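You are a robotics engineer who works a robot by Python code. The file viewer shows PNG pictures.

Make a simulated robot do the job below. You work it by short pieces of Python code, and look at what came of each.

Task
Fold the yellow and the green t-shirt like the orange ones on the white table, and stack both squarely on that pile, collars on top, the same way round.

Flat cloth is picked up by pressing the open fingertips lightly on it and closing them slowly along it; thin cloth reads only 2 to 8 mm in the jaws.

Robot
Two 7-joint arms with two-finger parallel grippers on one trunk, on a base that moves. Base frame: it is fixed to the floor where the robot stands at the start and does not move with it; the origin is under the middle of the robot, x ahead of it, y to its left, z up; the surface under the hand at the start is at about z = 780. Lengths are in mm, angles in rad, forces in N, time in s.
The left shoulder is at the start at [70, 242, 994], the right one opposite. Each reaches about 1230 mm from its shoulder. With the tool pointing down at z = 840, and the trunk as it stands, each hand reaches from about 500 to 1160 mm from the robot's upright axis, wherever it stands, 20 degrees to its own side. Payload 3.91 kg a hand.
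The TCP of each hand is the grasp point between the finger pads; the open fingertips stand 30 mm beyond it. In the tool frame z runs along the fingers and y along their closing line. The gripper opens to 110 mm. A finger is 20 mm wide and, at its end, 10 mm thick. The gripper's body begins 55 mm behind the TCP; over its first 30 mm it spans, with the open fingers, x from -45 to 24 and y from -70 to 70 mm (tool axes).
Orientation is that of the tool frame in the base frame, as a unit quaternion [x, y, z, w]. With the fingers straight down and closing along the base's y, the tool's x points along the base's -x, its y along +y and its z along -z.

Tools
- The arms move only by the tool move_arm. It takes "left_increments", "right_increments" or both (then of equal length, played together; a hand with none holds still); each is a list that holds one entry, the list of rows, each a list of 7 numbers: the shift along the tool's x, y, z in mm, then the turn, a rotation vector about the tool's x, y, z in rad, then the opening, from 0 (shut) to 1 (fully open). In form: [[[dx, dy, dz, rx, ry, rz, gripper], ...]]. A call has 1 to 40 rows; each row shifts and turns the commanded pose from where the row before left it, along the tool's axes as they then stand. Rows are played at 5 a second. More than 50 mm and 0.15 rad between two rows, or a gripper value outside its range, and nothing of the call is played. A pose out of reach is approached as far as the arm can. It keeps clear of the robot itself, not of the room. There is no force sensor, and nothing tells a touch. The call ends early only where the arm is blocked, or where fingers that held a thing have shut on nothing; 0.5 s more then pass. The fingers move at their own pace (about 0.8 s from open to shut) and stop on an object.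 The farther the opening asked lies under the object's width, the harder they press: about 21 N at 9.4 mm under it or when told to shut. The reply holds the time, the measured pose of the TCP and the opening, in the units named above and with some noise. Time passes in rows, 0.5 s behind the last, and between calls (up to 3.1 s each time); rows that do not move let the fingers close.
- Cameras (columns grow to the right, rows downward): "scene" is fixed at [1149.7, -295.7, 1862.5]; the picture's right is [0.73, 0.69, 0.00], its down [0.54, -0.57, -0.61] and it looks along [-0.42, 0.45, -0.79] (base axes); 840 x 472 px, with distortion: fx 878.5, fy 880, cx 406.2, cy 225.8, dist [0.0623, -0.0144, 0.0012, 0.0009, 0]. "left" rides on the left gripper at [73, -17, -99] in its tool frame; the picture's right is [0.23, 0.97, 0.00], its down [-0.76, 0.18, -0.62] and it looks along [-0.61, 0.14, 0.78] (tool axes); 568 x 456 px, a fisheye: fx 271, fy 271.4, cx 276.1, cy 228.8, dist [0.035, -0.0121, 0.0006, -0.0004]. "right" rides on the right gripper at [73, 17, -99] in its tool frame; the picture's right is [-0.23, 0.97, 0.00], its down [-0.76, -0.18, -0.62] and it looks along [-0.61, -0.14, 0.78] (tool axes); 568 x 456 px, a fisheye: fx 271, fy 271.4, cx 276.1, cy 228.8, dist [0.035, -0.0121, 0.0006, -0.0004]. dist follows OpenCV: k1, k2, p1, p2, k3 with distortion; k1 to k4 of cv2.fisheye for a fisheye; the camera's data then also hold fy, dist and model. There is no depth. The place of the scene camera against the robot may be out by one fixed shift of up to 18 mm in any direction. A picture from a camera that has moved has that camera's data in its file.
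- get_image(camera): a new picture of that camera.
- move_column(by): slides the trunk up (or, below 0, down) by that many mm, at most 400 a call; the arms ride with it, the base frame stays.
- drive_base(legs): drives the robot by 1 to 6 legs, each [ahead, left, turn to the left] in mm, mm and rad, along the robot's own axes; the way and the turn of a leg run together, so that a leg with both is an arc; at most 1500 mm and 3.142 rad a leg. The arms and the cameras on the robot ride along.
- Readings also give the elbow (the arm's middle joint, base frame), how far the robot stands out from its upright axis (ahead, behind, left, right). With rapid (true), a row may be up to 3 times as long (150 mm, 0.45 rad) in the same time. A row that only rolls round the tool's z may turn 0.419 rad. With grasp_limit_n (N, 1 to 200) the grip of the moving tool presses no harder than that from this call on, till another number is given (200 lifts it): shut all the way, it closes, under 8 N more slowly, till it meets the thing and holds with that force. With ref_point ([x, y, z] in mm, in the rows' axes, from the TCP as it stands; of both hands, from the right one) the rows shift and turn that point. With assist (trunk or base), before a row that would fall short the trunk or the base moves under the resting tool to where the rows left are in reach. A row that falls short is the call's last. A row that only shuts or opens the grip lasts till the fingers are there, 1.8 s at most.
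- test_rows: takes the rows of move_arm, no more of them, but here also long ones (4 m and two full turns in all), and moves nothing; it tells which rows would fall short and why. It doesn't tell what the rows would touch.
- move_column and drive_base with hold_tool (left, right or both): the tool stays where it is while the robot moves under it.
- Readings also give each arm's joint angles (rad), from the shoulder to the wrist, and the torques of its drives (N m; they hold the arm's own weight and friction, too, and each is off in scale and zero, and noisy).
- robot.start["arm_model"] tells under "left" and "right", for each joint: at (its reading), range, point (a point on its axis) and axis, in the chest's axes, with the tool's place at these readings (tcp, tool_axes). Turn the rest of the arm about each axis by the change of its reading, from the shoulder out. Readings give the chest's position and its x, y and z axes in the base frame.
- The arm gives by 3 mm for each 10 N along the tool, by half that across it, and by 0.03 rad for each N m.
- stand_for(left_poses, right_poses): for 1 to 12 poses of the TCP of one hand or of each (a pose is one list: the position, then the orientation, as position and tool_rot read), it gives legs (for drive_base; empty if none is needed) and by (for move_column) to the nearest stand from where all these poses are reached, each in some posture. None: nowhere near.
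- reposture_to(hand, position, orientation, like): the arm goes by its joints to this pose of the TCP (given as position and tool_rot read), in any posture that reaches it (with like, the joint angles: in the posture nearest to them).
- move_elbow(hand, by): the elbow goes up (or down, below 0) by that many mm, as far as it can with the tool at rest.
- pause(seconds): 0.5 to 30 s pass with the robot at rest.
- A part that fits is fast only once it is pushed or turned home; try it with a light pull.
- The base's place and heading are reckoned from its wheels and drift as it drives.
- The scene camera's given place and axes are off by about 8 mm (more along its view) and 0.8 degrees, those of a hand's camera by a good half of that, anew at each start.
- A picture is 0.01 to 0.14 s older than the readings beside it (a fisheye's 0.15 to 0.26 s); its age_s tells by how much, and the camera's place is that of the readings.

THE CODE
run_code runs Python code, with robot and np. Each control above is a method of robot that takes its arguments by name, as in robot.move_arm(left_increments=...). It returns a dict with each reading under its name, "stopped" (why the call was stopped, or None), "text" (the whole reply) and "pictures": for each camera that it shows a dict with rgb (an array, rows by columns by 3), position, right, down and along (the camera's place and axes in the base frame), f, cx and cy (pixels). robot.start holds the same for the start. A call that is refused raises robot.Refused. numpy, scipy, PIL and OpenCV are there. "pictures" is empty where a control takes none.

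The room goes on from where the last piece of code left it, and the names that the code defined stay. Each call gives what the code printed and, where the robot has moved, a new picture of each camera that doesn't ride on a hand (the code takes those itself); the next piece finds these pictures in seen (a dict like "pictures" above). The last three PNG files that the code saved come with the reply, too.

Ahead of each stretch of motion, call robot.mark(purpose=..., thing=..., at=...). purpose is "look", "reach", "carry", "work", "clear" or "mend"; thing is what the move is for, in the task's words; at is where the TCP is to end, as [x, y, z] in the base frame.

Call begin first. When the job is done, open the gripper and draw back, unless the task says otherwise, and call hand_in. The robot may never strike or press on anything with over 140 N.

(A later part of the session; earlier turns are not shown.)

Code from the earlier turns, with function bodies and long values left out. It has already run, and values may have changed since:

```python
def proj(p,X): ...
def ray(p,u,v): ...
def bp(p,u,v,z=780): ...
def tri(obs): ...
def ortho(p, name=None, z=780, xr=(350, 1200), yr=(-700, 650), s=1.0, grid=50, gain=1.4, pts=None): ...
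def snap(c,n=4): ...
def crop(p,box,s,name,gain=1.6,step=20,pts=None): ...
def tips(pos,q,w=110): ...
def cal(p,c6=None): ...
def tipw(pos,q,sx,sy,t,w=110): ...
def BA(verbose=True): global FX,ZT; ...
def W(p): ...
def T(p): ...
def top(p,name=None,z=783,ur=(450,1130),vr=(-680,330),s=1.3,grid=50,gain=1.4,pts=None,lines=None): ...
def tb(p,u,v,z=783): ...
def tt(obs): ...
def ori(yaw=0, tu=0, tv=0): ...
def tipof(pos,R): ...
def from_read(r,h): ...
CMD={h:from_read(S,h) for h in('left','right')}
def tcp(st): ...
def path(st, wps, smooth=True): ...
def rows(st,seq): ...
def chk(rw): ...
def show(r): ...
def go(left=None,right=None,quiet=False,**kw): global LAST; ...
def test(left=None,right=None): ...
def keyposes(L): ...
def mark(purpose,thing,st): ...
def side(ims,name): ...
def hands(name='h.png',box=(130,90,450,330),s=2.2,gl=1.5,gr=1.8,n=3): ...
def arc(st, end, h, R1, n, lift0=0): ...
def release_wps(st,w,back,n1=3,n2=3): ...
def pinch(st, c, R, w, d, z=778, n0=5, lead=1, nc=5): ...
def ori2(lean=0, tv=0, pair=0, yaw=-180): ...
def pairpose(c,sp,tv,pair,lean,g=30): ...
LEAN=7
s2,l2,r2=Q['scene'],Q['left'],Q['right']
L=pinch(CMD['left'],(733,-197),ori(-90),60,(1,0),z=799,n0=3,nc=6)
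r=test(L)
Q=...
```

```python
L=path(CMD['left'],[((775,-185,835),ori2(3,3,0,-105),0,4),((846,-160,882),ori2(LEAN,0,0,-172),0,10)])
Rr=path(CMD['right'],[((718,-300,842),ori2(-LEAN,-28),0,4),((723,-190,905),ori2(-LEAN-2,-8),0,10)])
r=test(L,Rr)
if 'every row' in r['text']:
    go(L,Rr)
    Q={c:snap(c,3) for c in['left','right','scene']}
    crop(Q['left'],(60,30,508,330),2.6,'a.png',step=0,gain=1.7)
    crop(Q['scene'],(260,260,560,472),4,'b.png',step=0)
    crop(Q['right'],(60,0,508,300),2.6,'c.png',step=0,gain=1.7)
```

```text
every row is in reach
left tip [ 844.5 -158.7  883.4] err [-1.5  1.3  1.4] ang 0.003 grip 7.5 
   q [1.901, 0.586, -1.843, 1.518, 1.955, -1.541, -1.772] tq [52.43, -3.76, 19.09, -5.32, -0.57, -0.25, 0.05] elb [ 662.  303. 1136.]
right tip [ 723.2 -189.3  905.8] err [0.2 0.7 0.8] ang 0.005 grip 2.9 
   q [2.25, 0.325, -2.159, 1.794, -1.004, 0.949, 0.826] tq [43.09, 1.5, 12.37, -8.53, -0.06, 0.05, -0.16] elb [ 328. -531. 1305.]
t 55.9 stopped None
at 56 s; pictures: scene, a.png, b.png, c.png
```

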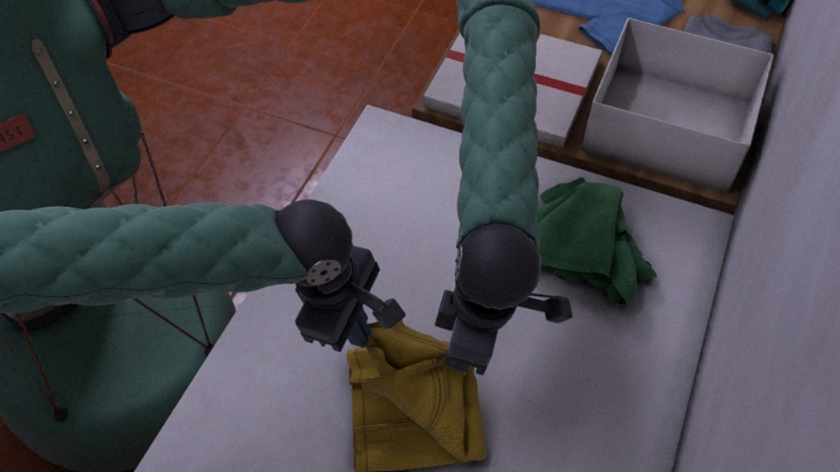

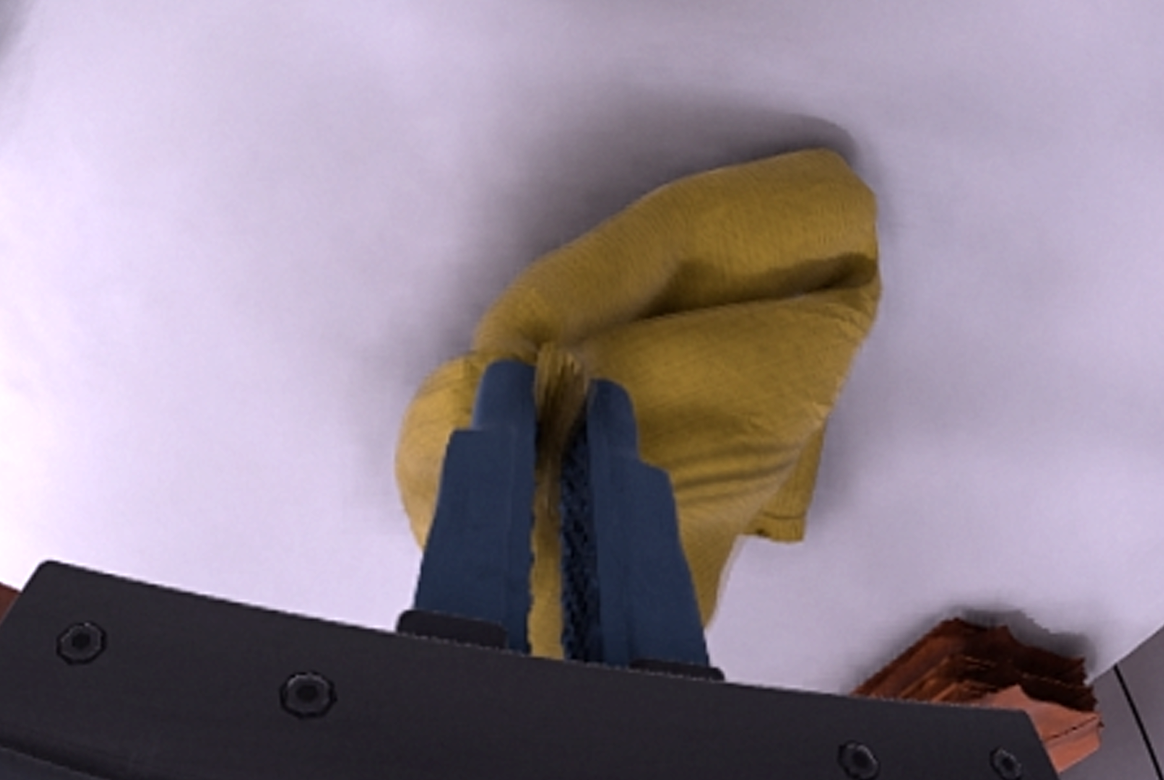

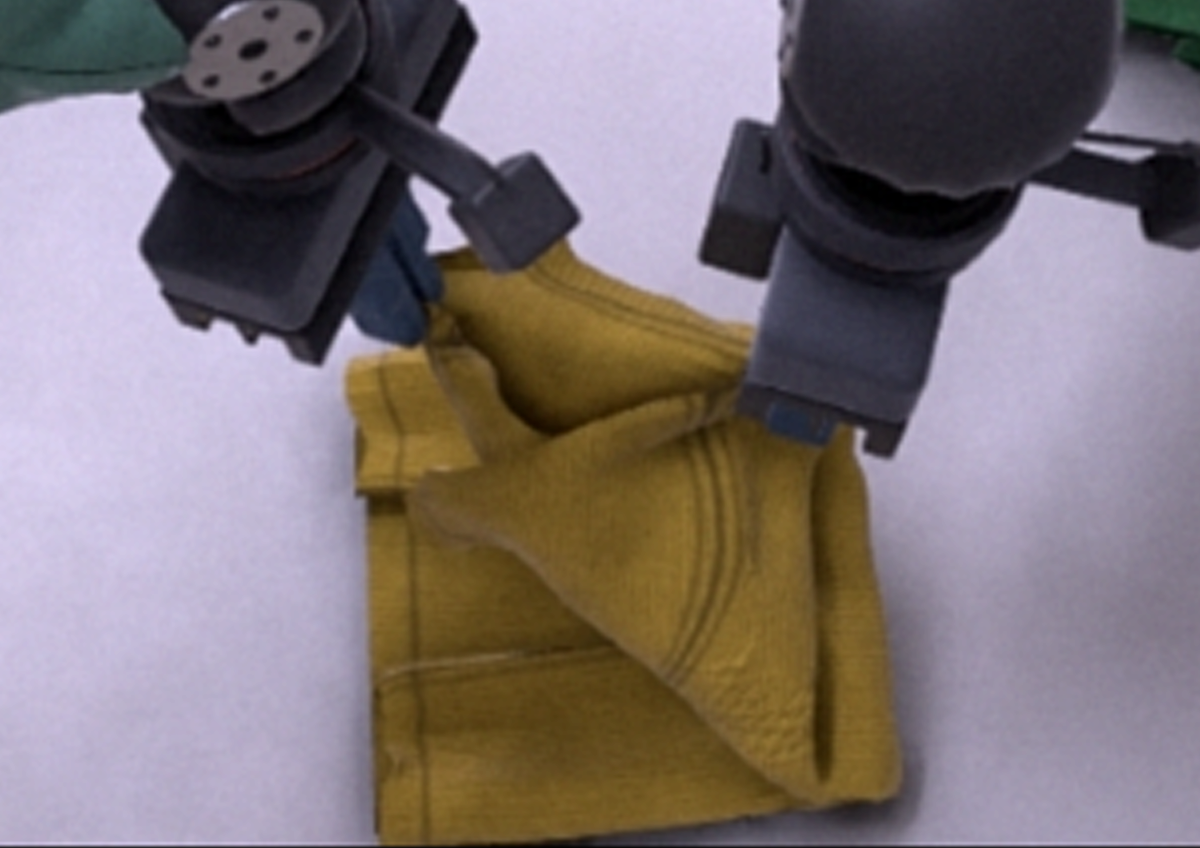

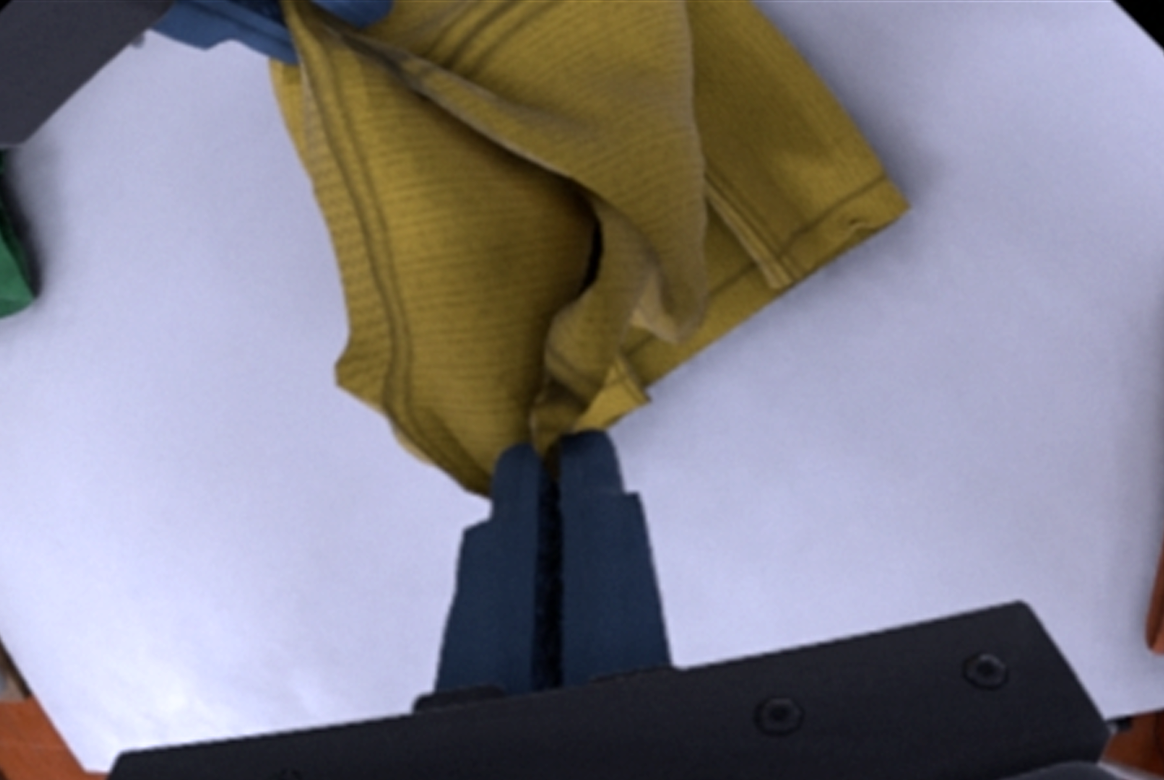

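```python
s2,l2,r2=Q['scene'],Q['left'],Q['right']
side([top(s2,None,ur=(600,1000),vr=(-400,0),s=1.7,grid=50,z=785),top(l2,None,ur=(600,1000),vr=(-400,0),s=1.7,grid=50,z=785)],'a.png')
top(r2,'b.png',ur=(600,1000),vr=(-400,0),s=1.7,grid=50,z=785)
print(tt([(s2,260+898/4,260+790/4),(l2,60+838/2.6,30+152/2.6)]))
print(tt([(s2,260+825/4,260+790/4),(l2,60+878/2.6,30+275/2.6)]))
```

```text
(array([ 905. , -224.5,  783.9]), array([0.4, 0.4]))
(array([ 884.2, -244.6,  811.7]), array([2., 2.]))
at 56 s; pictures: a.png, b.png
```

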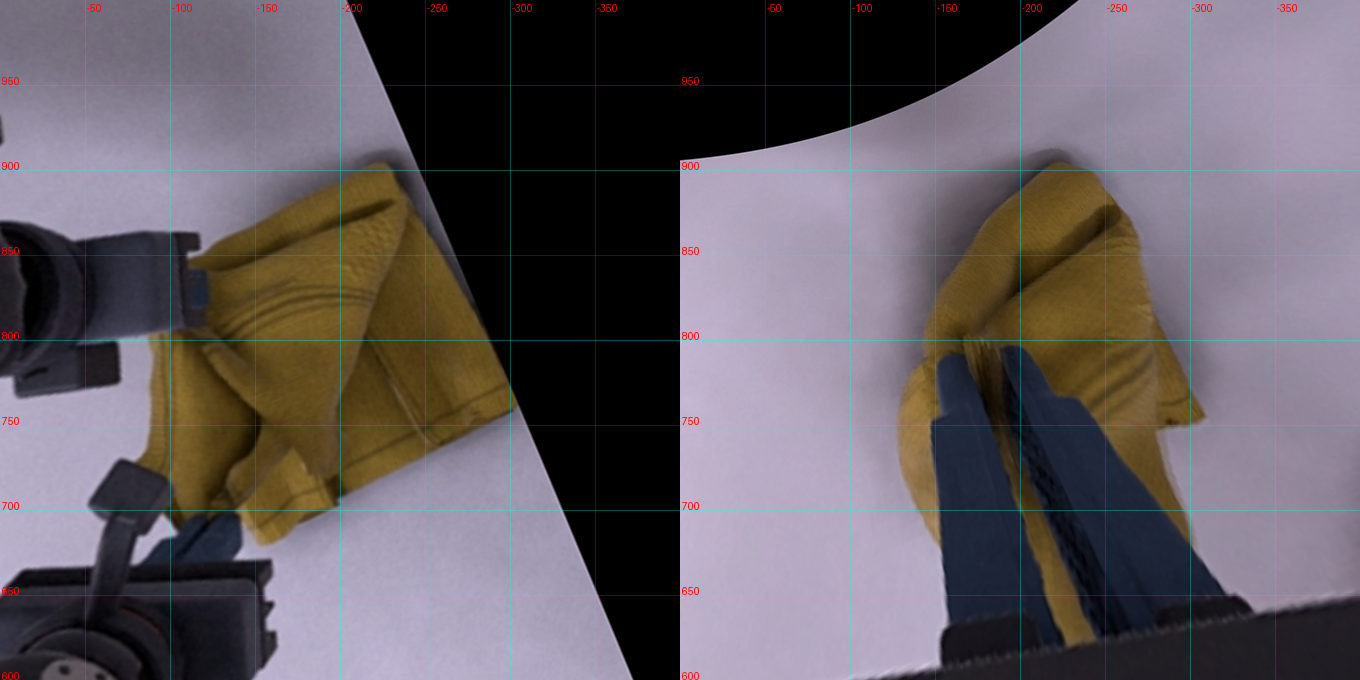

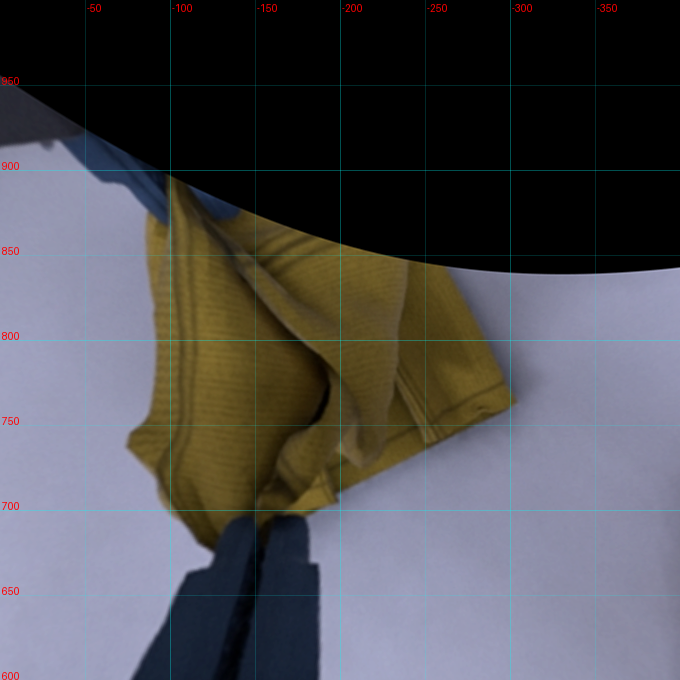

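```python
L=path(CMD['left'],[((790,-140,845),ori2(3,3,0,-125),0,7),((730,-100,812),ori(-92),0,5),((695,-70,801),ori(-88),0,4)])
Rr=path(CMD['right'],[((712,-235,858),ori2(-LEAN-2,-24),0,7),((680,-218,825),ori2(-LEAN,-30),0,5),((660,-190,812),ori2(-LEAN,-30),0,4)])
print([round(np.linalg.norm(a[0]-b[0])) for a,b in zip(L,Rr)])
r=test(L,Rr)
if 'every row' in r['text']:
    robot.mark(purpose='mend',thing='yellow t-shirt',at=[float(x) for x in tcp(L[-1])])
    go(L,Rr)
    Q={c:snap(c,3) for c in['left','right','scene']}
    crop(Q['left'],(60,30,508,330),2.6,'a.png',step=0,gain=1.7)
    crop(Q['scene'],(220,240,520,472),4,'b.png',step=0)
    crop(Q['right'],(60,0,508,300),2.6,'c.png',step=0,gain=1.7)
```

```text
[126, 125, 124, 124, 124, 124, 124, 123, 124, 126, 127, 129, 129, 129, 127, 125]
every row is in reach
left tip [693.9 -68.8 802.9] err [-1.1  1.2  1.9] ang 0.003 grip 7.5 
   q [2.068, 0.771, -2.105, 2.059, 1.799, -1.26, -0.024] tq [39.29, -8.65, 16.79, -3.62, -0.09, -0.53, 0.04] elb [ 617.  409. 1173.]
right tip [ 659.3 -190.   813.4] err [-0.7 -0.   1.4] ang 0.001 grip 2.7 
   q [2.051, 0.536, -2.124, 1.958, -0.948, 0.695, 0.723] tq [44.77, -3.54, 13.75, -5.19, 0.02, -0.28, -0.14] elb [ 306. -635. 1198.]
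t 60.5 stopped None
at 61 s; pictures: scene, a.png, b.png, c.png
```

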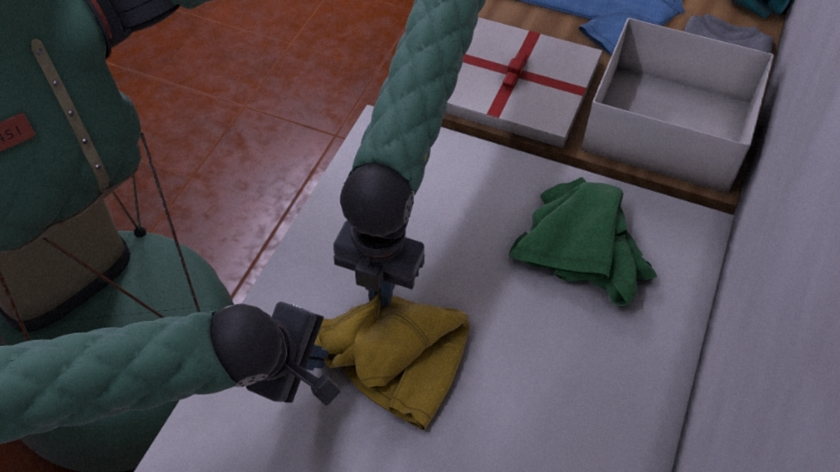

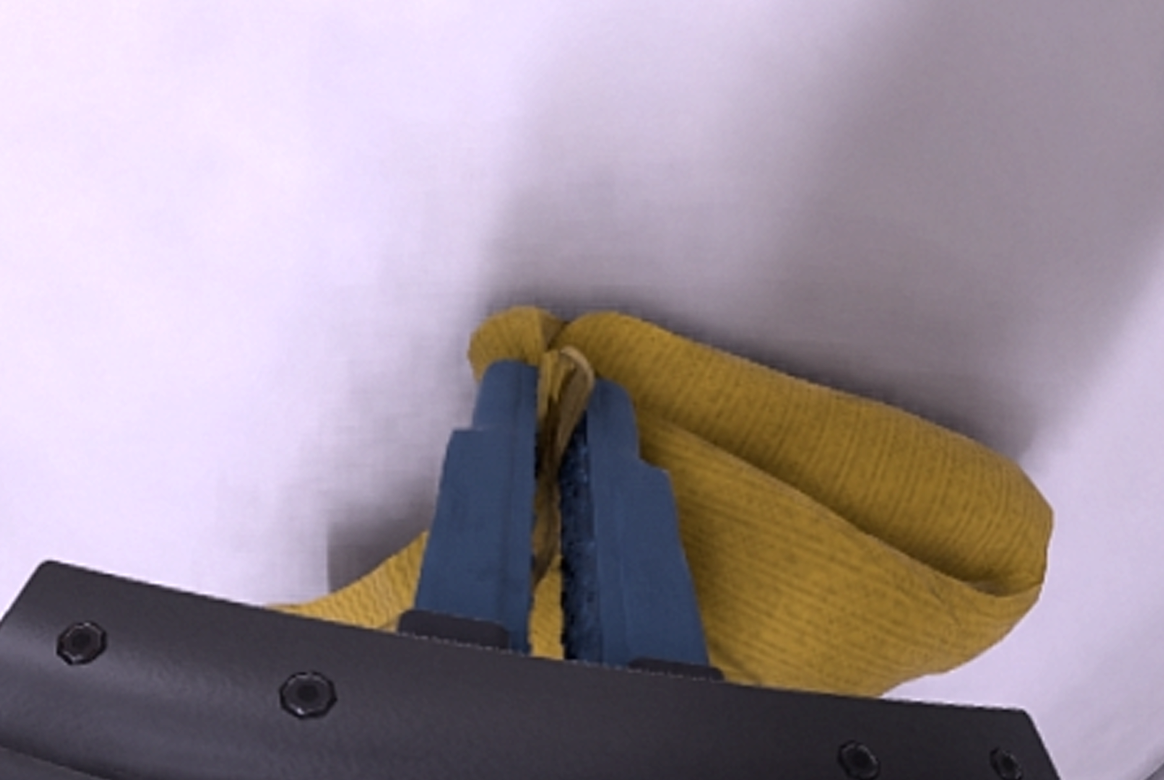

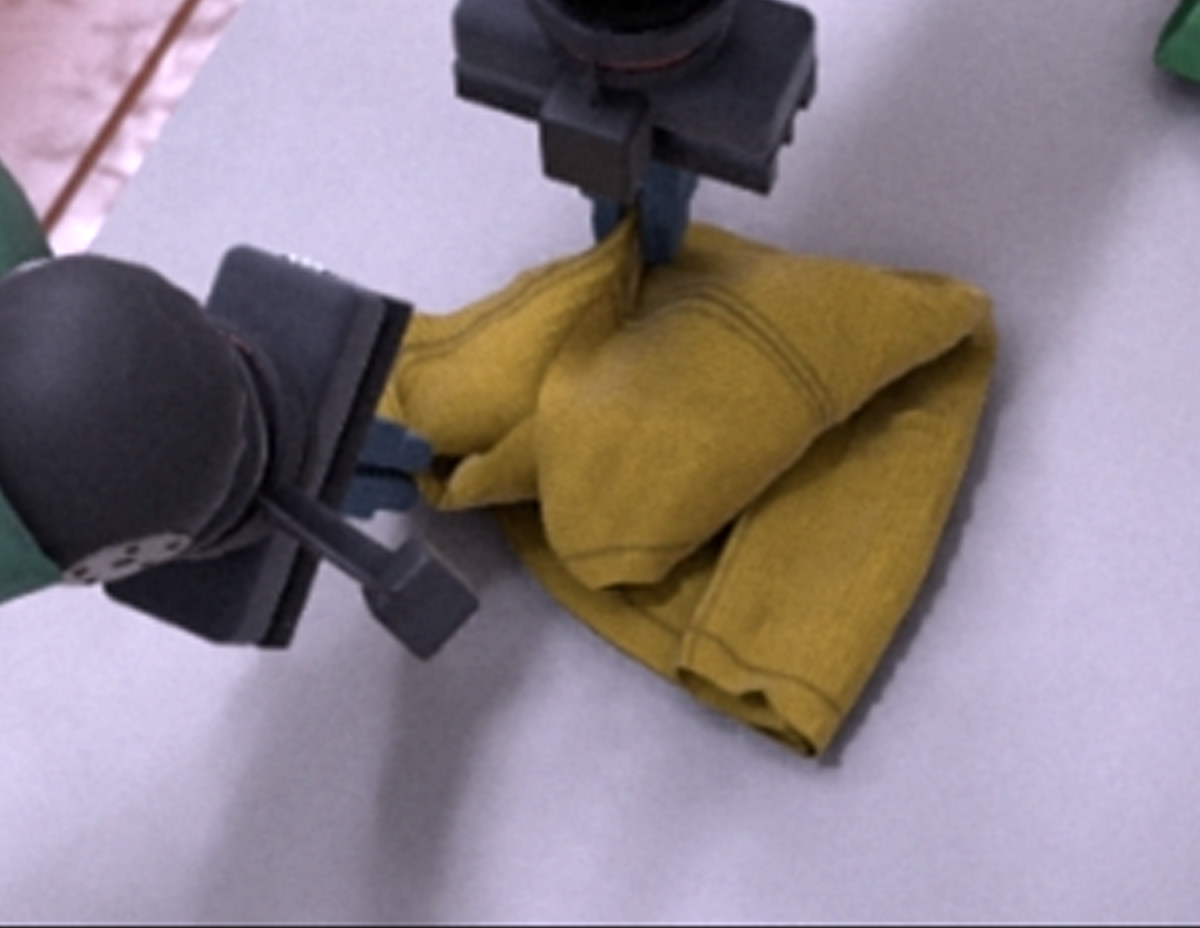

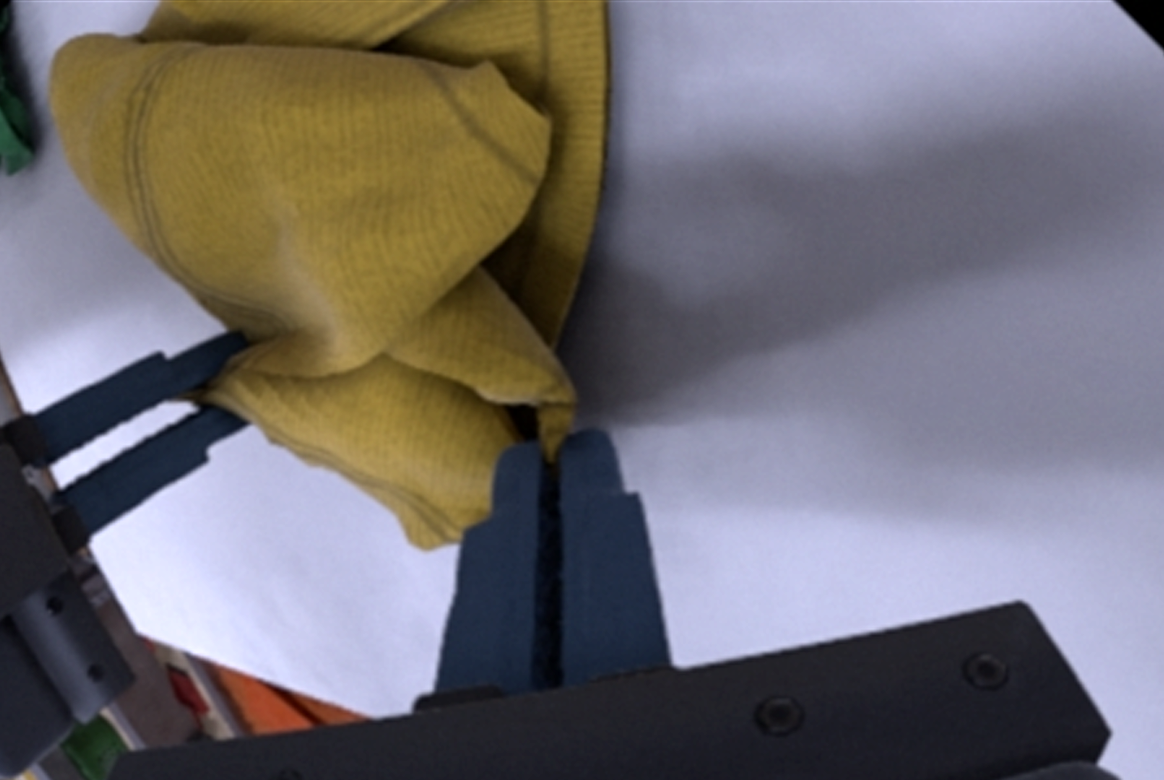

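```python
st=(CMD['left'][0],CMD['left'][1],8)
L=path(st,[((686,-70,801),None,26,2),((686,-70,802),None,26,1),((686,-70,815),None,26,3)],smooth=False)
go(L)
Q={c:snap(c,3) for c in['left','right','scene']}
crop(Q['left'],(160,90,400,300),5,'a.png',step=0,gain=1.9)
crop(Q['scene'],(290,260,490,440),5,'b.png',step=0)
crop(Q['right'],(40,0,340,260),4,'c.png',step=0,gain=1.7)
```

```text
left tip [684.5 -70.6 816. ] err [-1.5 -0.6  1. ] ang 0.002 grip 25.5 
   q [2.08, 0.773, -2.086, 2.075, 1.813, -1.278, -0.01] tq [40.15, -8.81, 17.48, -4.82, -0.18, -0.46, 0.09] elb [ 615.  411. 1177.]
right tip [ 659.3 -190.   813.4] err [-0.7 -0.   1.4] ang 0.001 grip 2.7 
   q [2.051, 0.536, -2.124, 1.958, -0.948, 0.695, 0.723] tq [44.63, -3.36, 14.6, -6.25, -0.08, -0.19, -0.22] elb [ 306. -635. 1198.]
t 62.6 stopped None
at 63 s; pictures: scene, a.png, b.png, c.png
```

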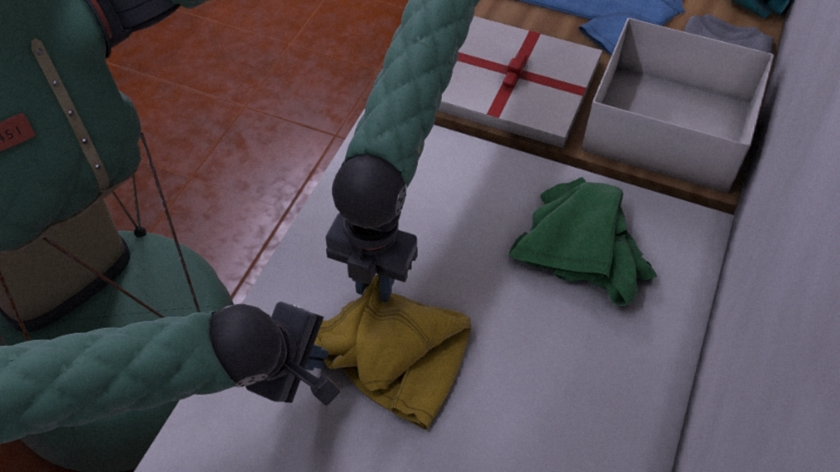

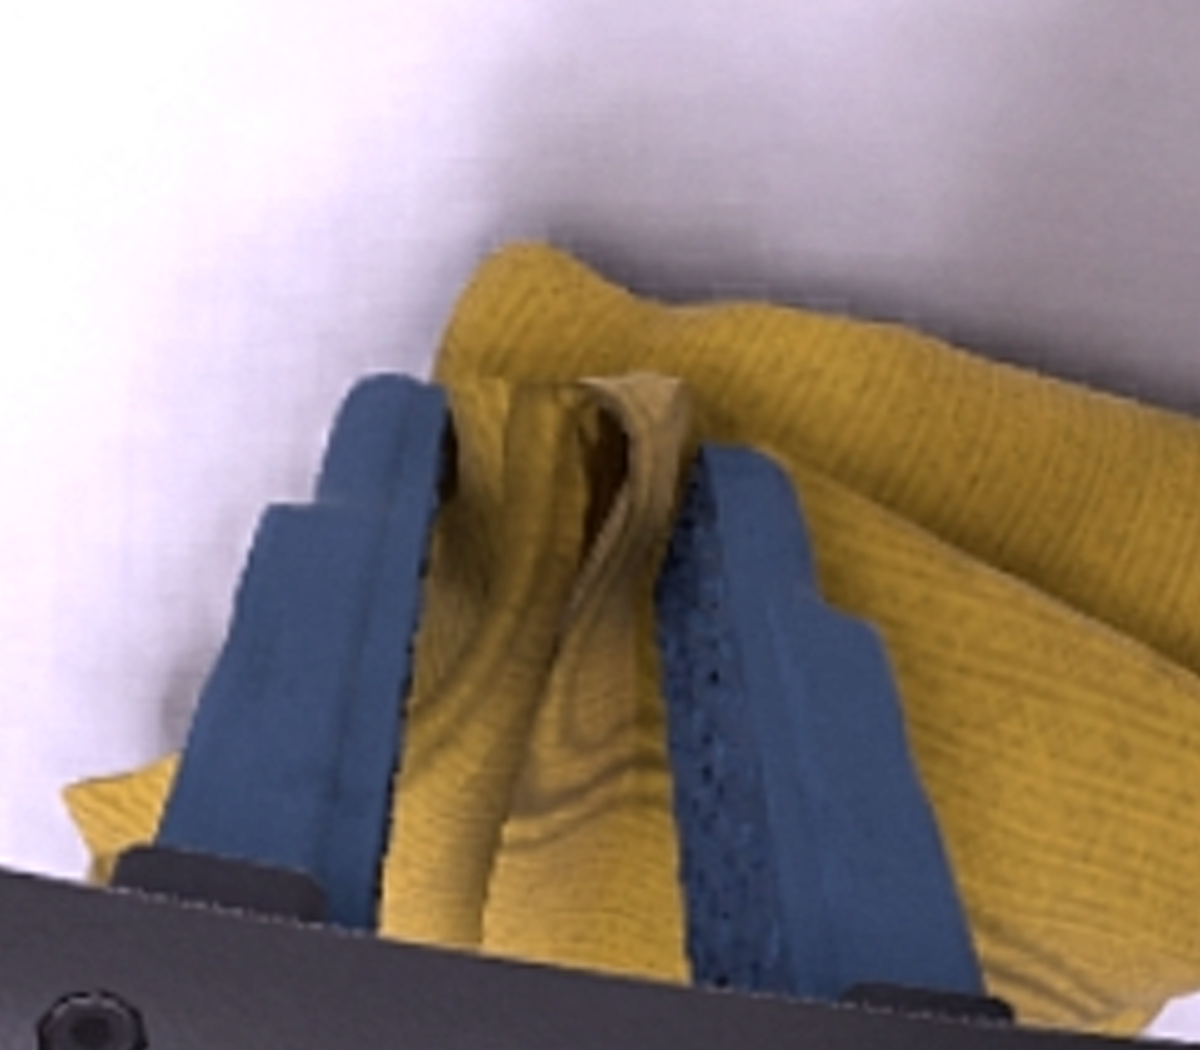

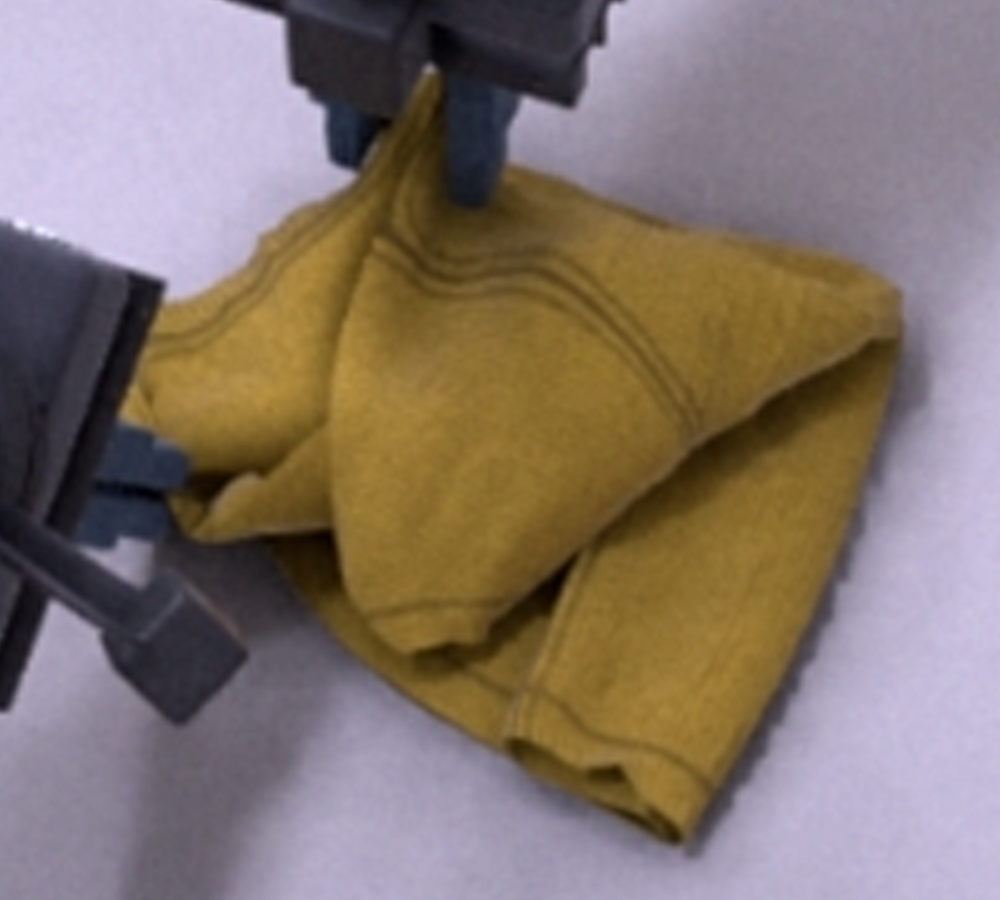

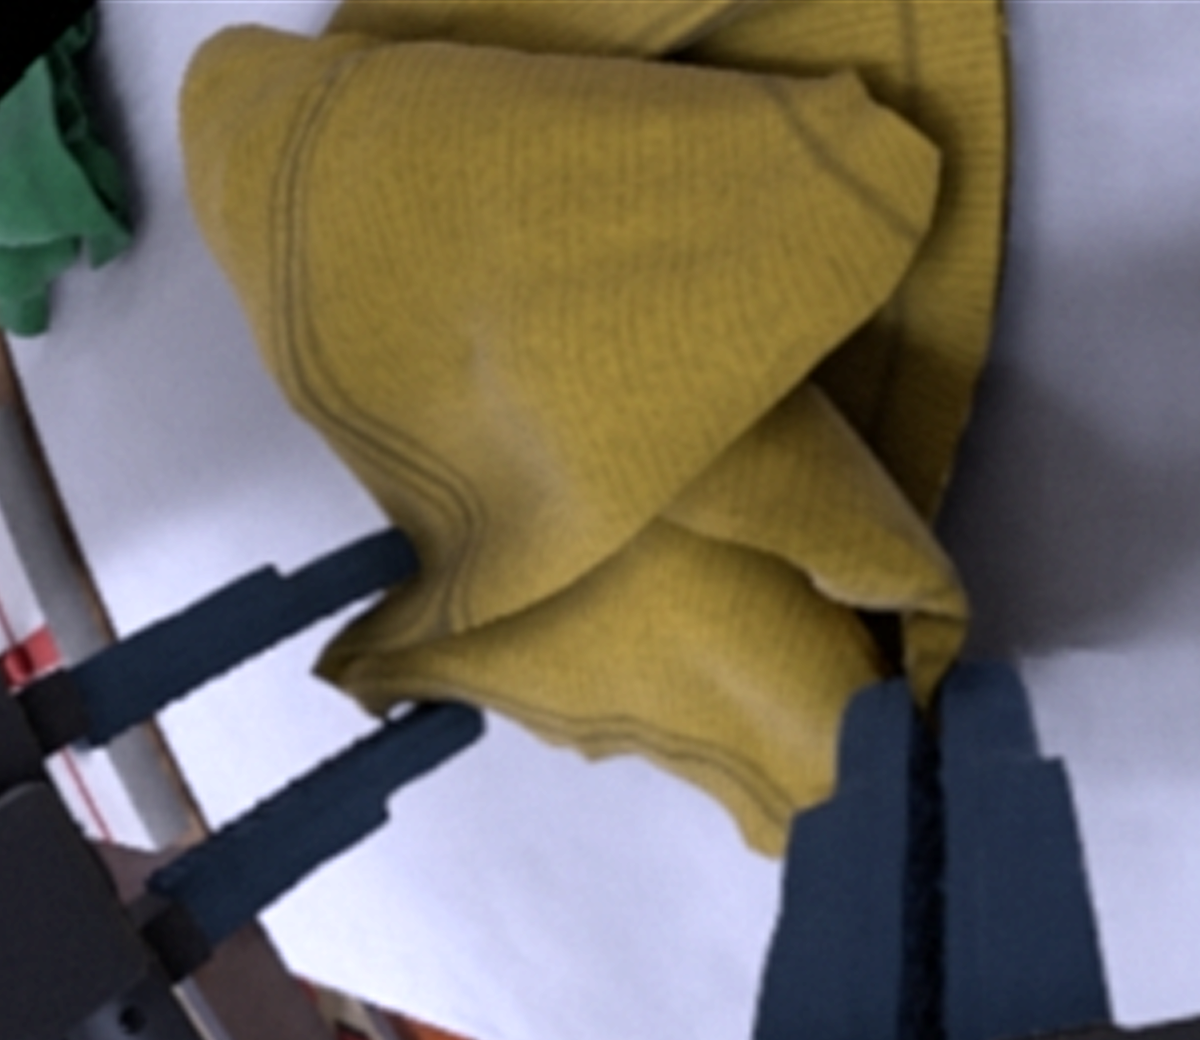

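```python
L=path(CMD['left'],[((688,-70,817),None,16,1),((690,-70,817),None,6,1),(None,None,0,1),(None,None,0,1),((706,-55,848),ori(-100),0,4)],smooth=False)
Rr=path(CMD['right'],[(None,None,0,4),((658,-170,835),ori2(-LEAN,-27),0,4)],smooth=False)
go(L,Rr)
Q={c:snap(c,3) for c in['left','right','scene']}
crop(Q['left'],(120,60,440,300),4,'a.png',step=0,gain=1.9)
crop(Q['scene'],(290,240,490,440),5,'b.png',step=0)
```

```text
left tip [704.6 -55.4 849.7] err [-1.4 -0.4  1.7] ang 0.005 grip 6.4 
   q [2.101, 0.808, -2.056, 2.04, 1.85, -1.335, -0.279] tq [39.7, -9.81, 17.79, -4.98, -0.29, -0.47, 0.08] elb [ 605.  429. 1181.]
right tip [ 656.8 -170.   836.3] err [-1.2 -0.   1.3] ang 0.003 grip 2.7 
   q [2.105, 0.489, -2.126, 1.967, -0.958, 0.71, 0.787] tq [42.58, -0.86, 14.09, -6.76, -0.11, -0.24, -0.11] elb [ 312. -613. 1228.]
t 69.9 stopped None
at 70 s; pictures: scene, a.png, b.png
```

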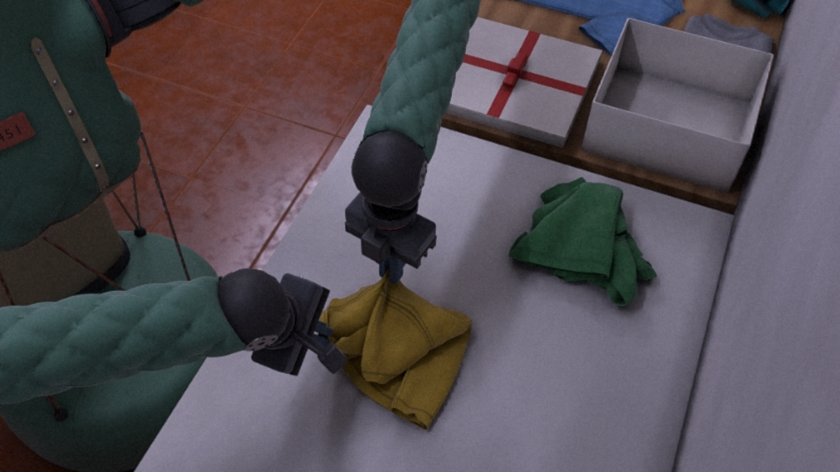

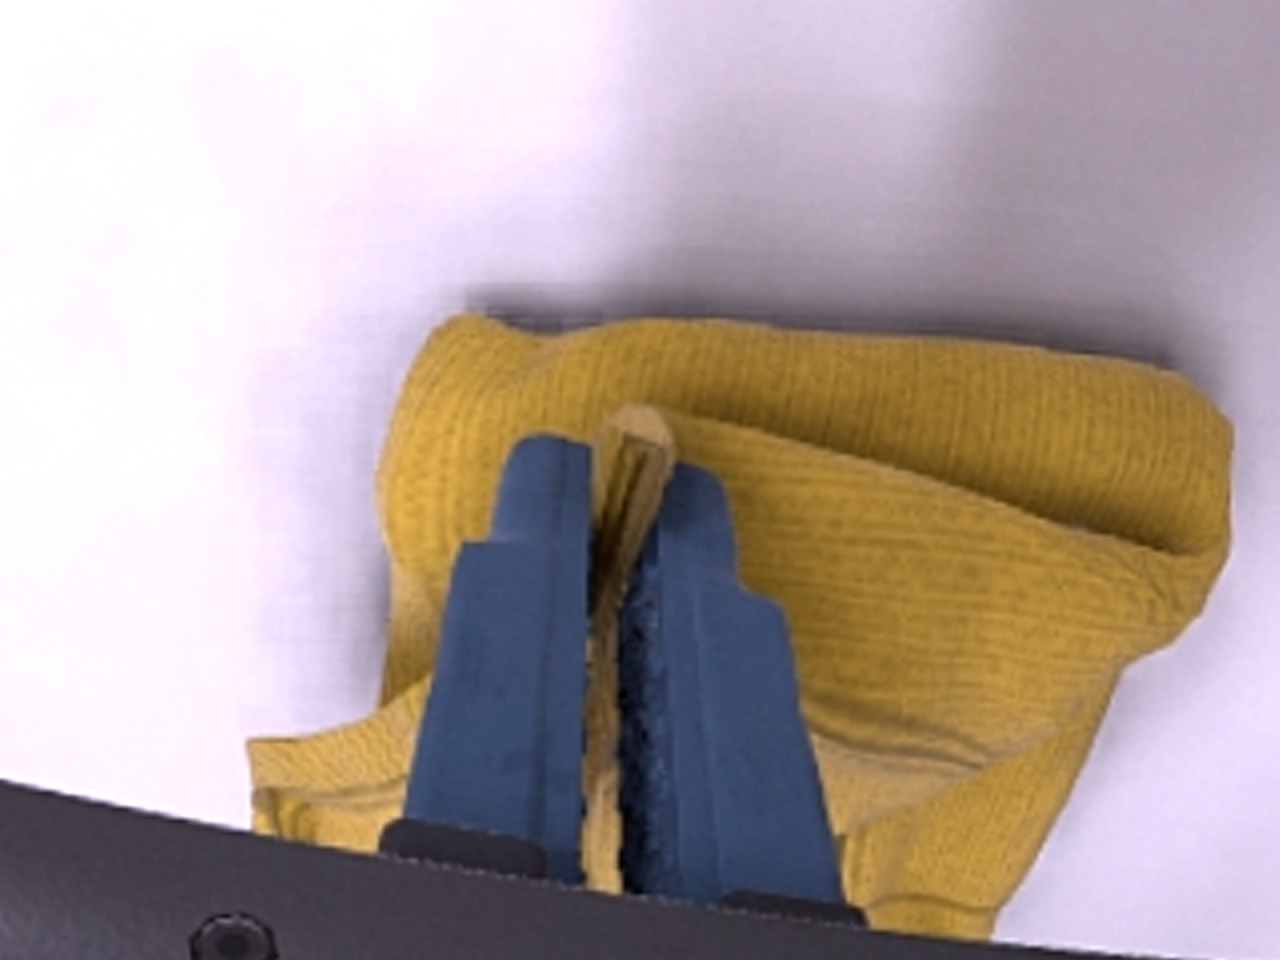

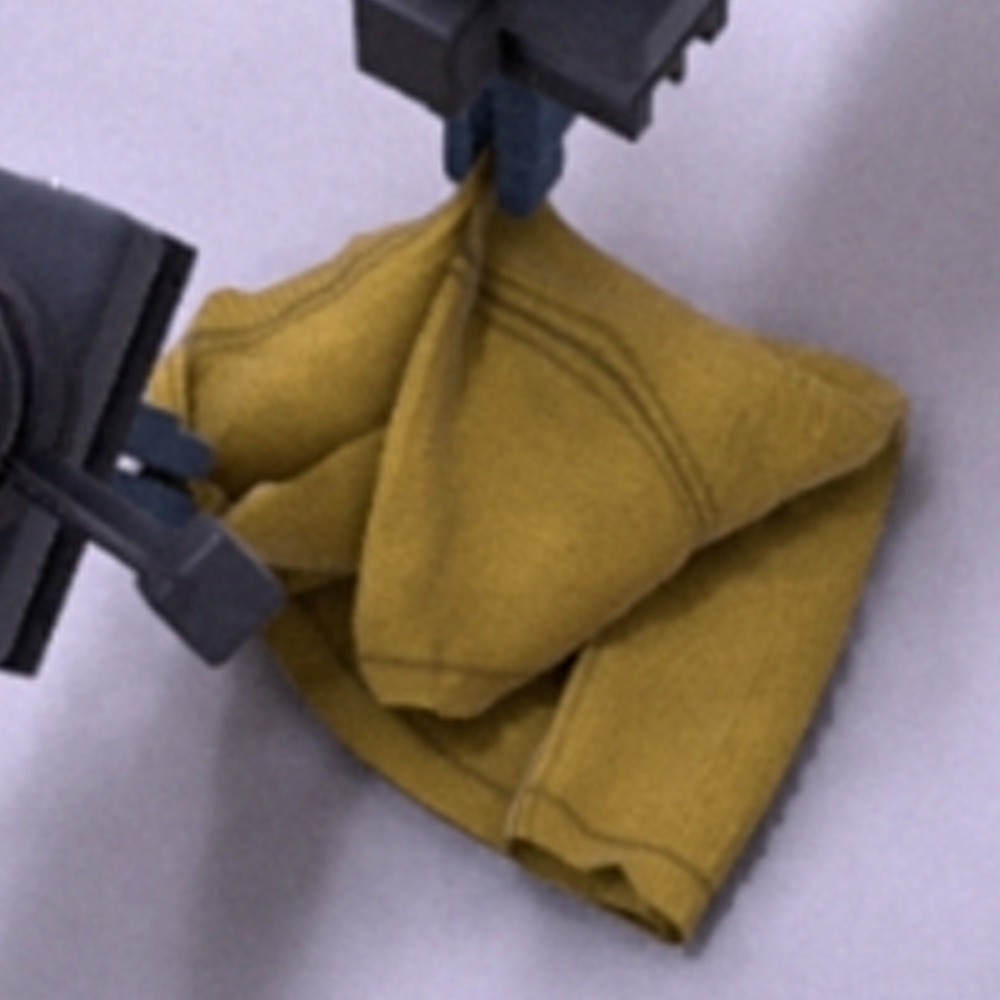

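```python
s2=Q['scene'];print(tb(s2,290+908/5,240+410/5,786),tb(s2,290+688/5,240+942/5,783))
L=path(CMD['left'],[((770,-20,880),ori2(LEAN,3,0,-150),0,7),((792,55,850),ori2(LEAN,15,0,-180),0,5),((788,100,808),ori2(LEAN,28),0,4),((786,120,800),ori2(LEAN,32),0,3)])
Rr=path(CMD['right'],[((660,-60,885),ori2(-LEAN-2,-8),0,7),((665,55,855),ori2(-LEAN,10),0,5),((662,106,808),ori2(-LEAN,15),0,4),((660,126,797),ori2(-LEAN,18),0,3)])
print([round(np.linalg.norm(a[0]-b[0])) for a,b in zip(L,Rr)])
r=test(L,Rr)
if 'every row' in r['text']:
    robot.mark(purpose='mend',thing='yellow t-shirt',at=[float(x) for x in tcp(L[-1])])
    go(L,Rr)
    Q=hands(box=(60,0,508,300),s=1.6);sc=snap('scene',3)
    crop(sc,(270,160,570,440),4,'a.png',step=0)
    top(sc,'b.png',ur=(560,900),vr=(-300,220),s=2.4,grid=20,z=786)
```

```text
[821.162 -45.924 786.   ] [ 823.637 -215.886  783.   ]
[120, 117, 115, 115, 115, 116, 117, 119, 122, 124, 126, 127, 127, 127, 126, 126, 126, 126, 126]
every row is in reach
left tip [783.9 119.7 801.5] err [-2.1 -0.3  1.5] ang 0.004 grip 6.4 
   q [1.81, 1.302, -1.845, 1.936, 2.053, -1.134, -2.316] tq [30.59, -9.0, 19.56, -1.2, 0.15, 0.01, 0.02] elb [ 490.  624. 1026.]
right tip [659.1 125.8 799.3] err [-0.9 -0.2  2.3] ang 0.003 grip 2.7 
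   q [2.11, -0.293, -1.977, 1.602, -1.215, 1.326, 1.342] tq [38.68, 17.29, 12.64, -8.03, -0.26, 0.35, -0.22] elb [ 464. -226. 1242.]
t 74.6 stopped None
at 75 s; pictures: scene, h.png, a.png, b.png
```

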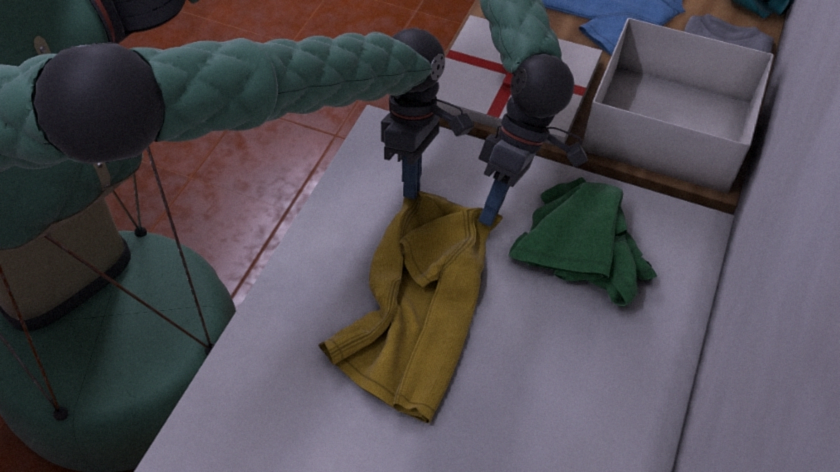

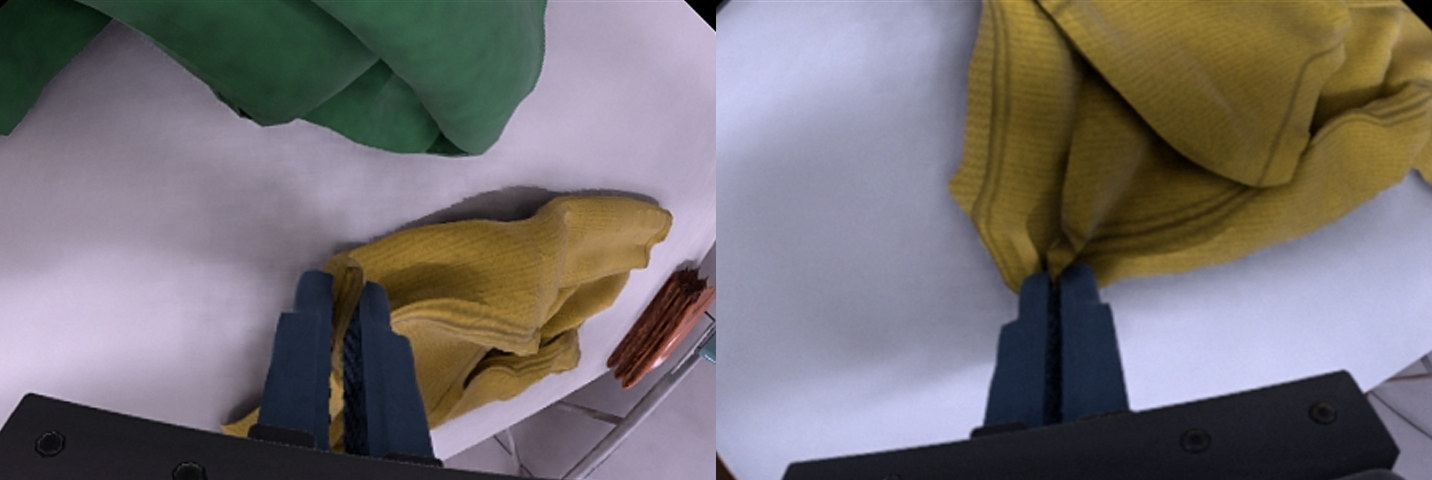

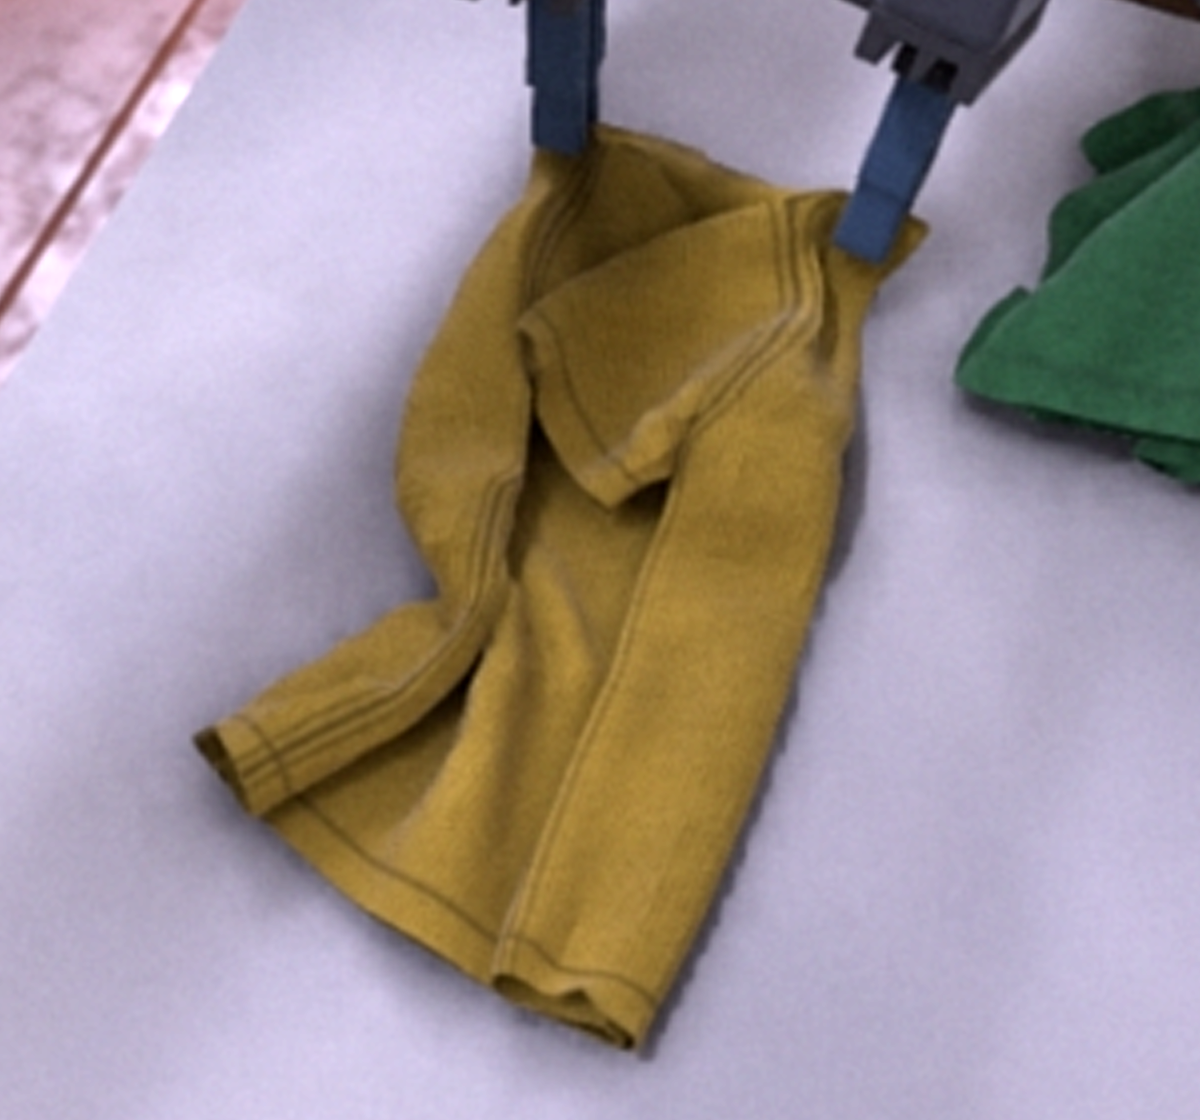

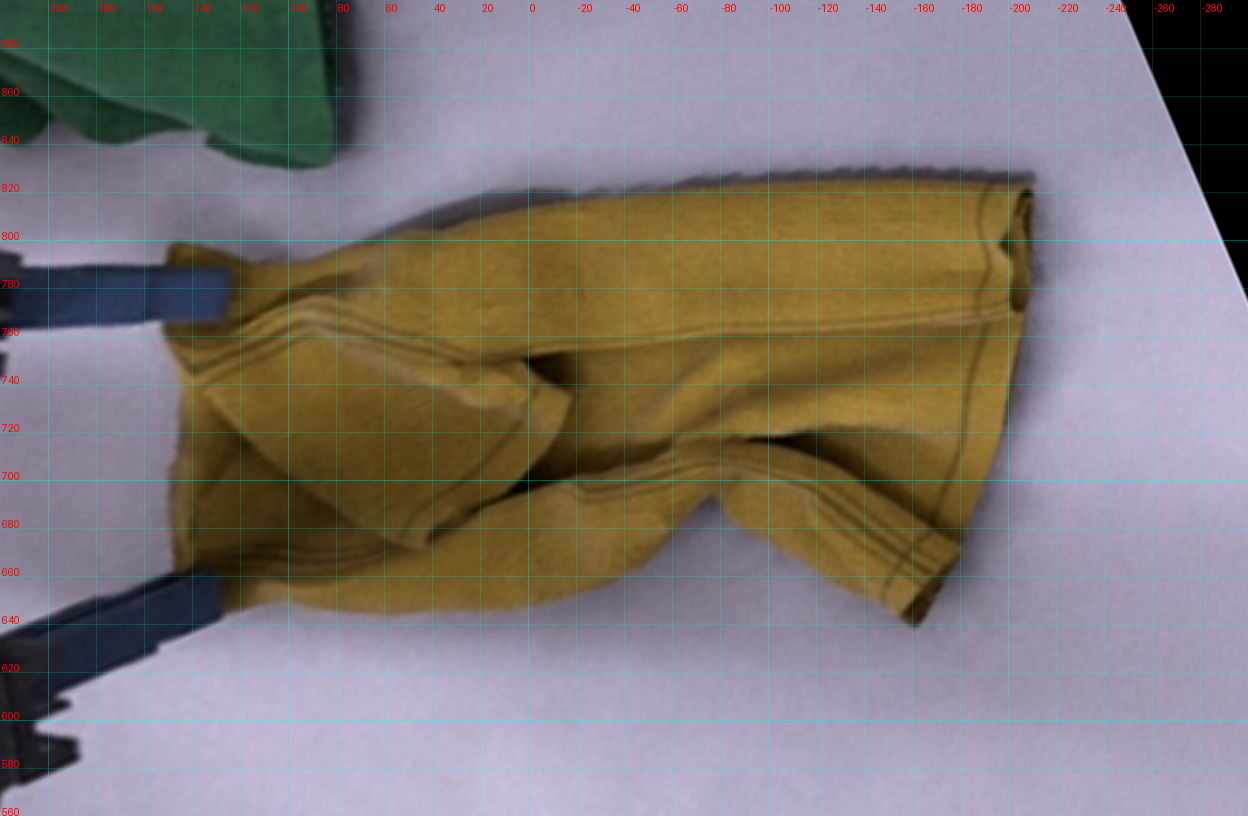

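```python
st=(CMD['left'][0],CMD['left'][1],6)
L=path(st,[((786,121,794),None,6,1)],smooth=False);p1,_=release_wps(L[-1],22,0)
L+=path(L[-1],[(p1,None,22,2)],smooth=False)
L+=path(L[-1],[(p1+[0,34,2],None,22,3),((775,165,850),ori2(LEAN,15,0,-170),22,3),((740,150,885),ori2(0,10,0,-140),22,4),((680,110,870),ori(-90,0,8),10,6)])
st=(CMD['right'][0],CMD['right'][1],4)
Rr=path(st,[((660,126,791),None,4,1),((660,130,793),None,24,2)],smooth=False)
Rr+=path(Rr[-1],[((658,140,825),None,24,3),((655,70,875),ori2(-LEAN,5,0,-175),30,3),((655,-70,880),ori2(0,0,0,-150),40,4),((660,-165,860),ori(-123),44,6)])
r=test(L,Rr)
if 'every row' in r['text']:
    robot.mark(purpose='mend',thing='yellow t-shirt',at=[float(x) for x in W((655,-165,818))])
    go(L,Rr)
    Q=hands(box=(60,0,508,300),s=1.6);sc=snap('scene',3)
    crop(sc,(270,160,570,440),4,'a.png',step=0)
    top(sc,'b.png',ur=(560,900),vr=(-300,220),s=2.4,grid=20,z=786)
```

```text
every row is in reach
left tip [677.9 109.5 870.7] err [-2.1 -0.5  0.7] ang 0.007 grip 9.4 
   q [2.056, 1.246, -1.897, 2.217, 1.796, -1.454, -0.271] tq [28.25, -14.4, 17.38, -3.56, -0.1, -0.25, 0.0] elb [ 497.  610. 1079.]
right tip [ 659.1 -165.2  861. ] err [-0.9 -0.2  1. ] ang 0.004 grip 43.7 
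   q [1.96, 0.38, -1.84, 1.866, -1.26, 1.358, 0.059] tq [45.94, -0.09, 15.16, -5.95, -0.17, 0.2, -0.09] elb [ 377. -574. 1180.]
t 79.0 stopped None
at 79 s; pictures: scene, h.png, a.png, b.png
```

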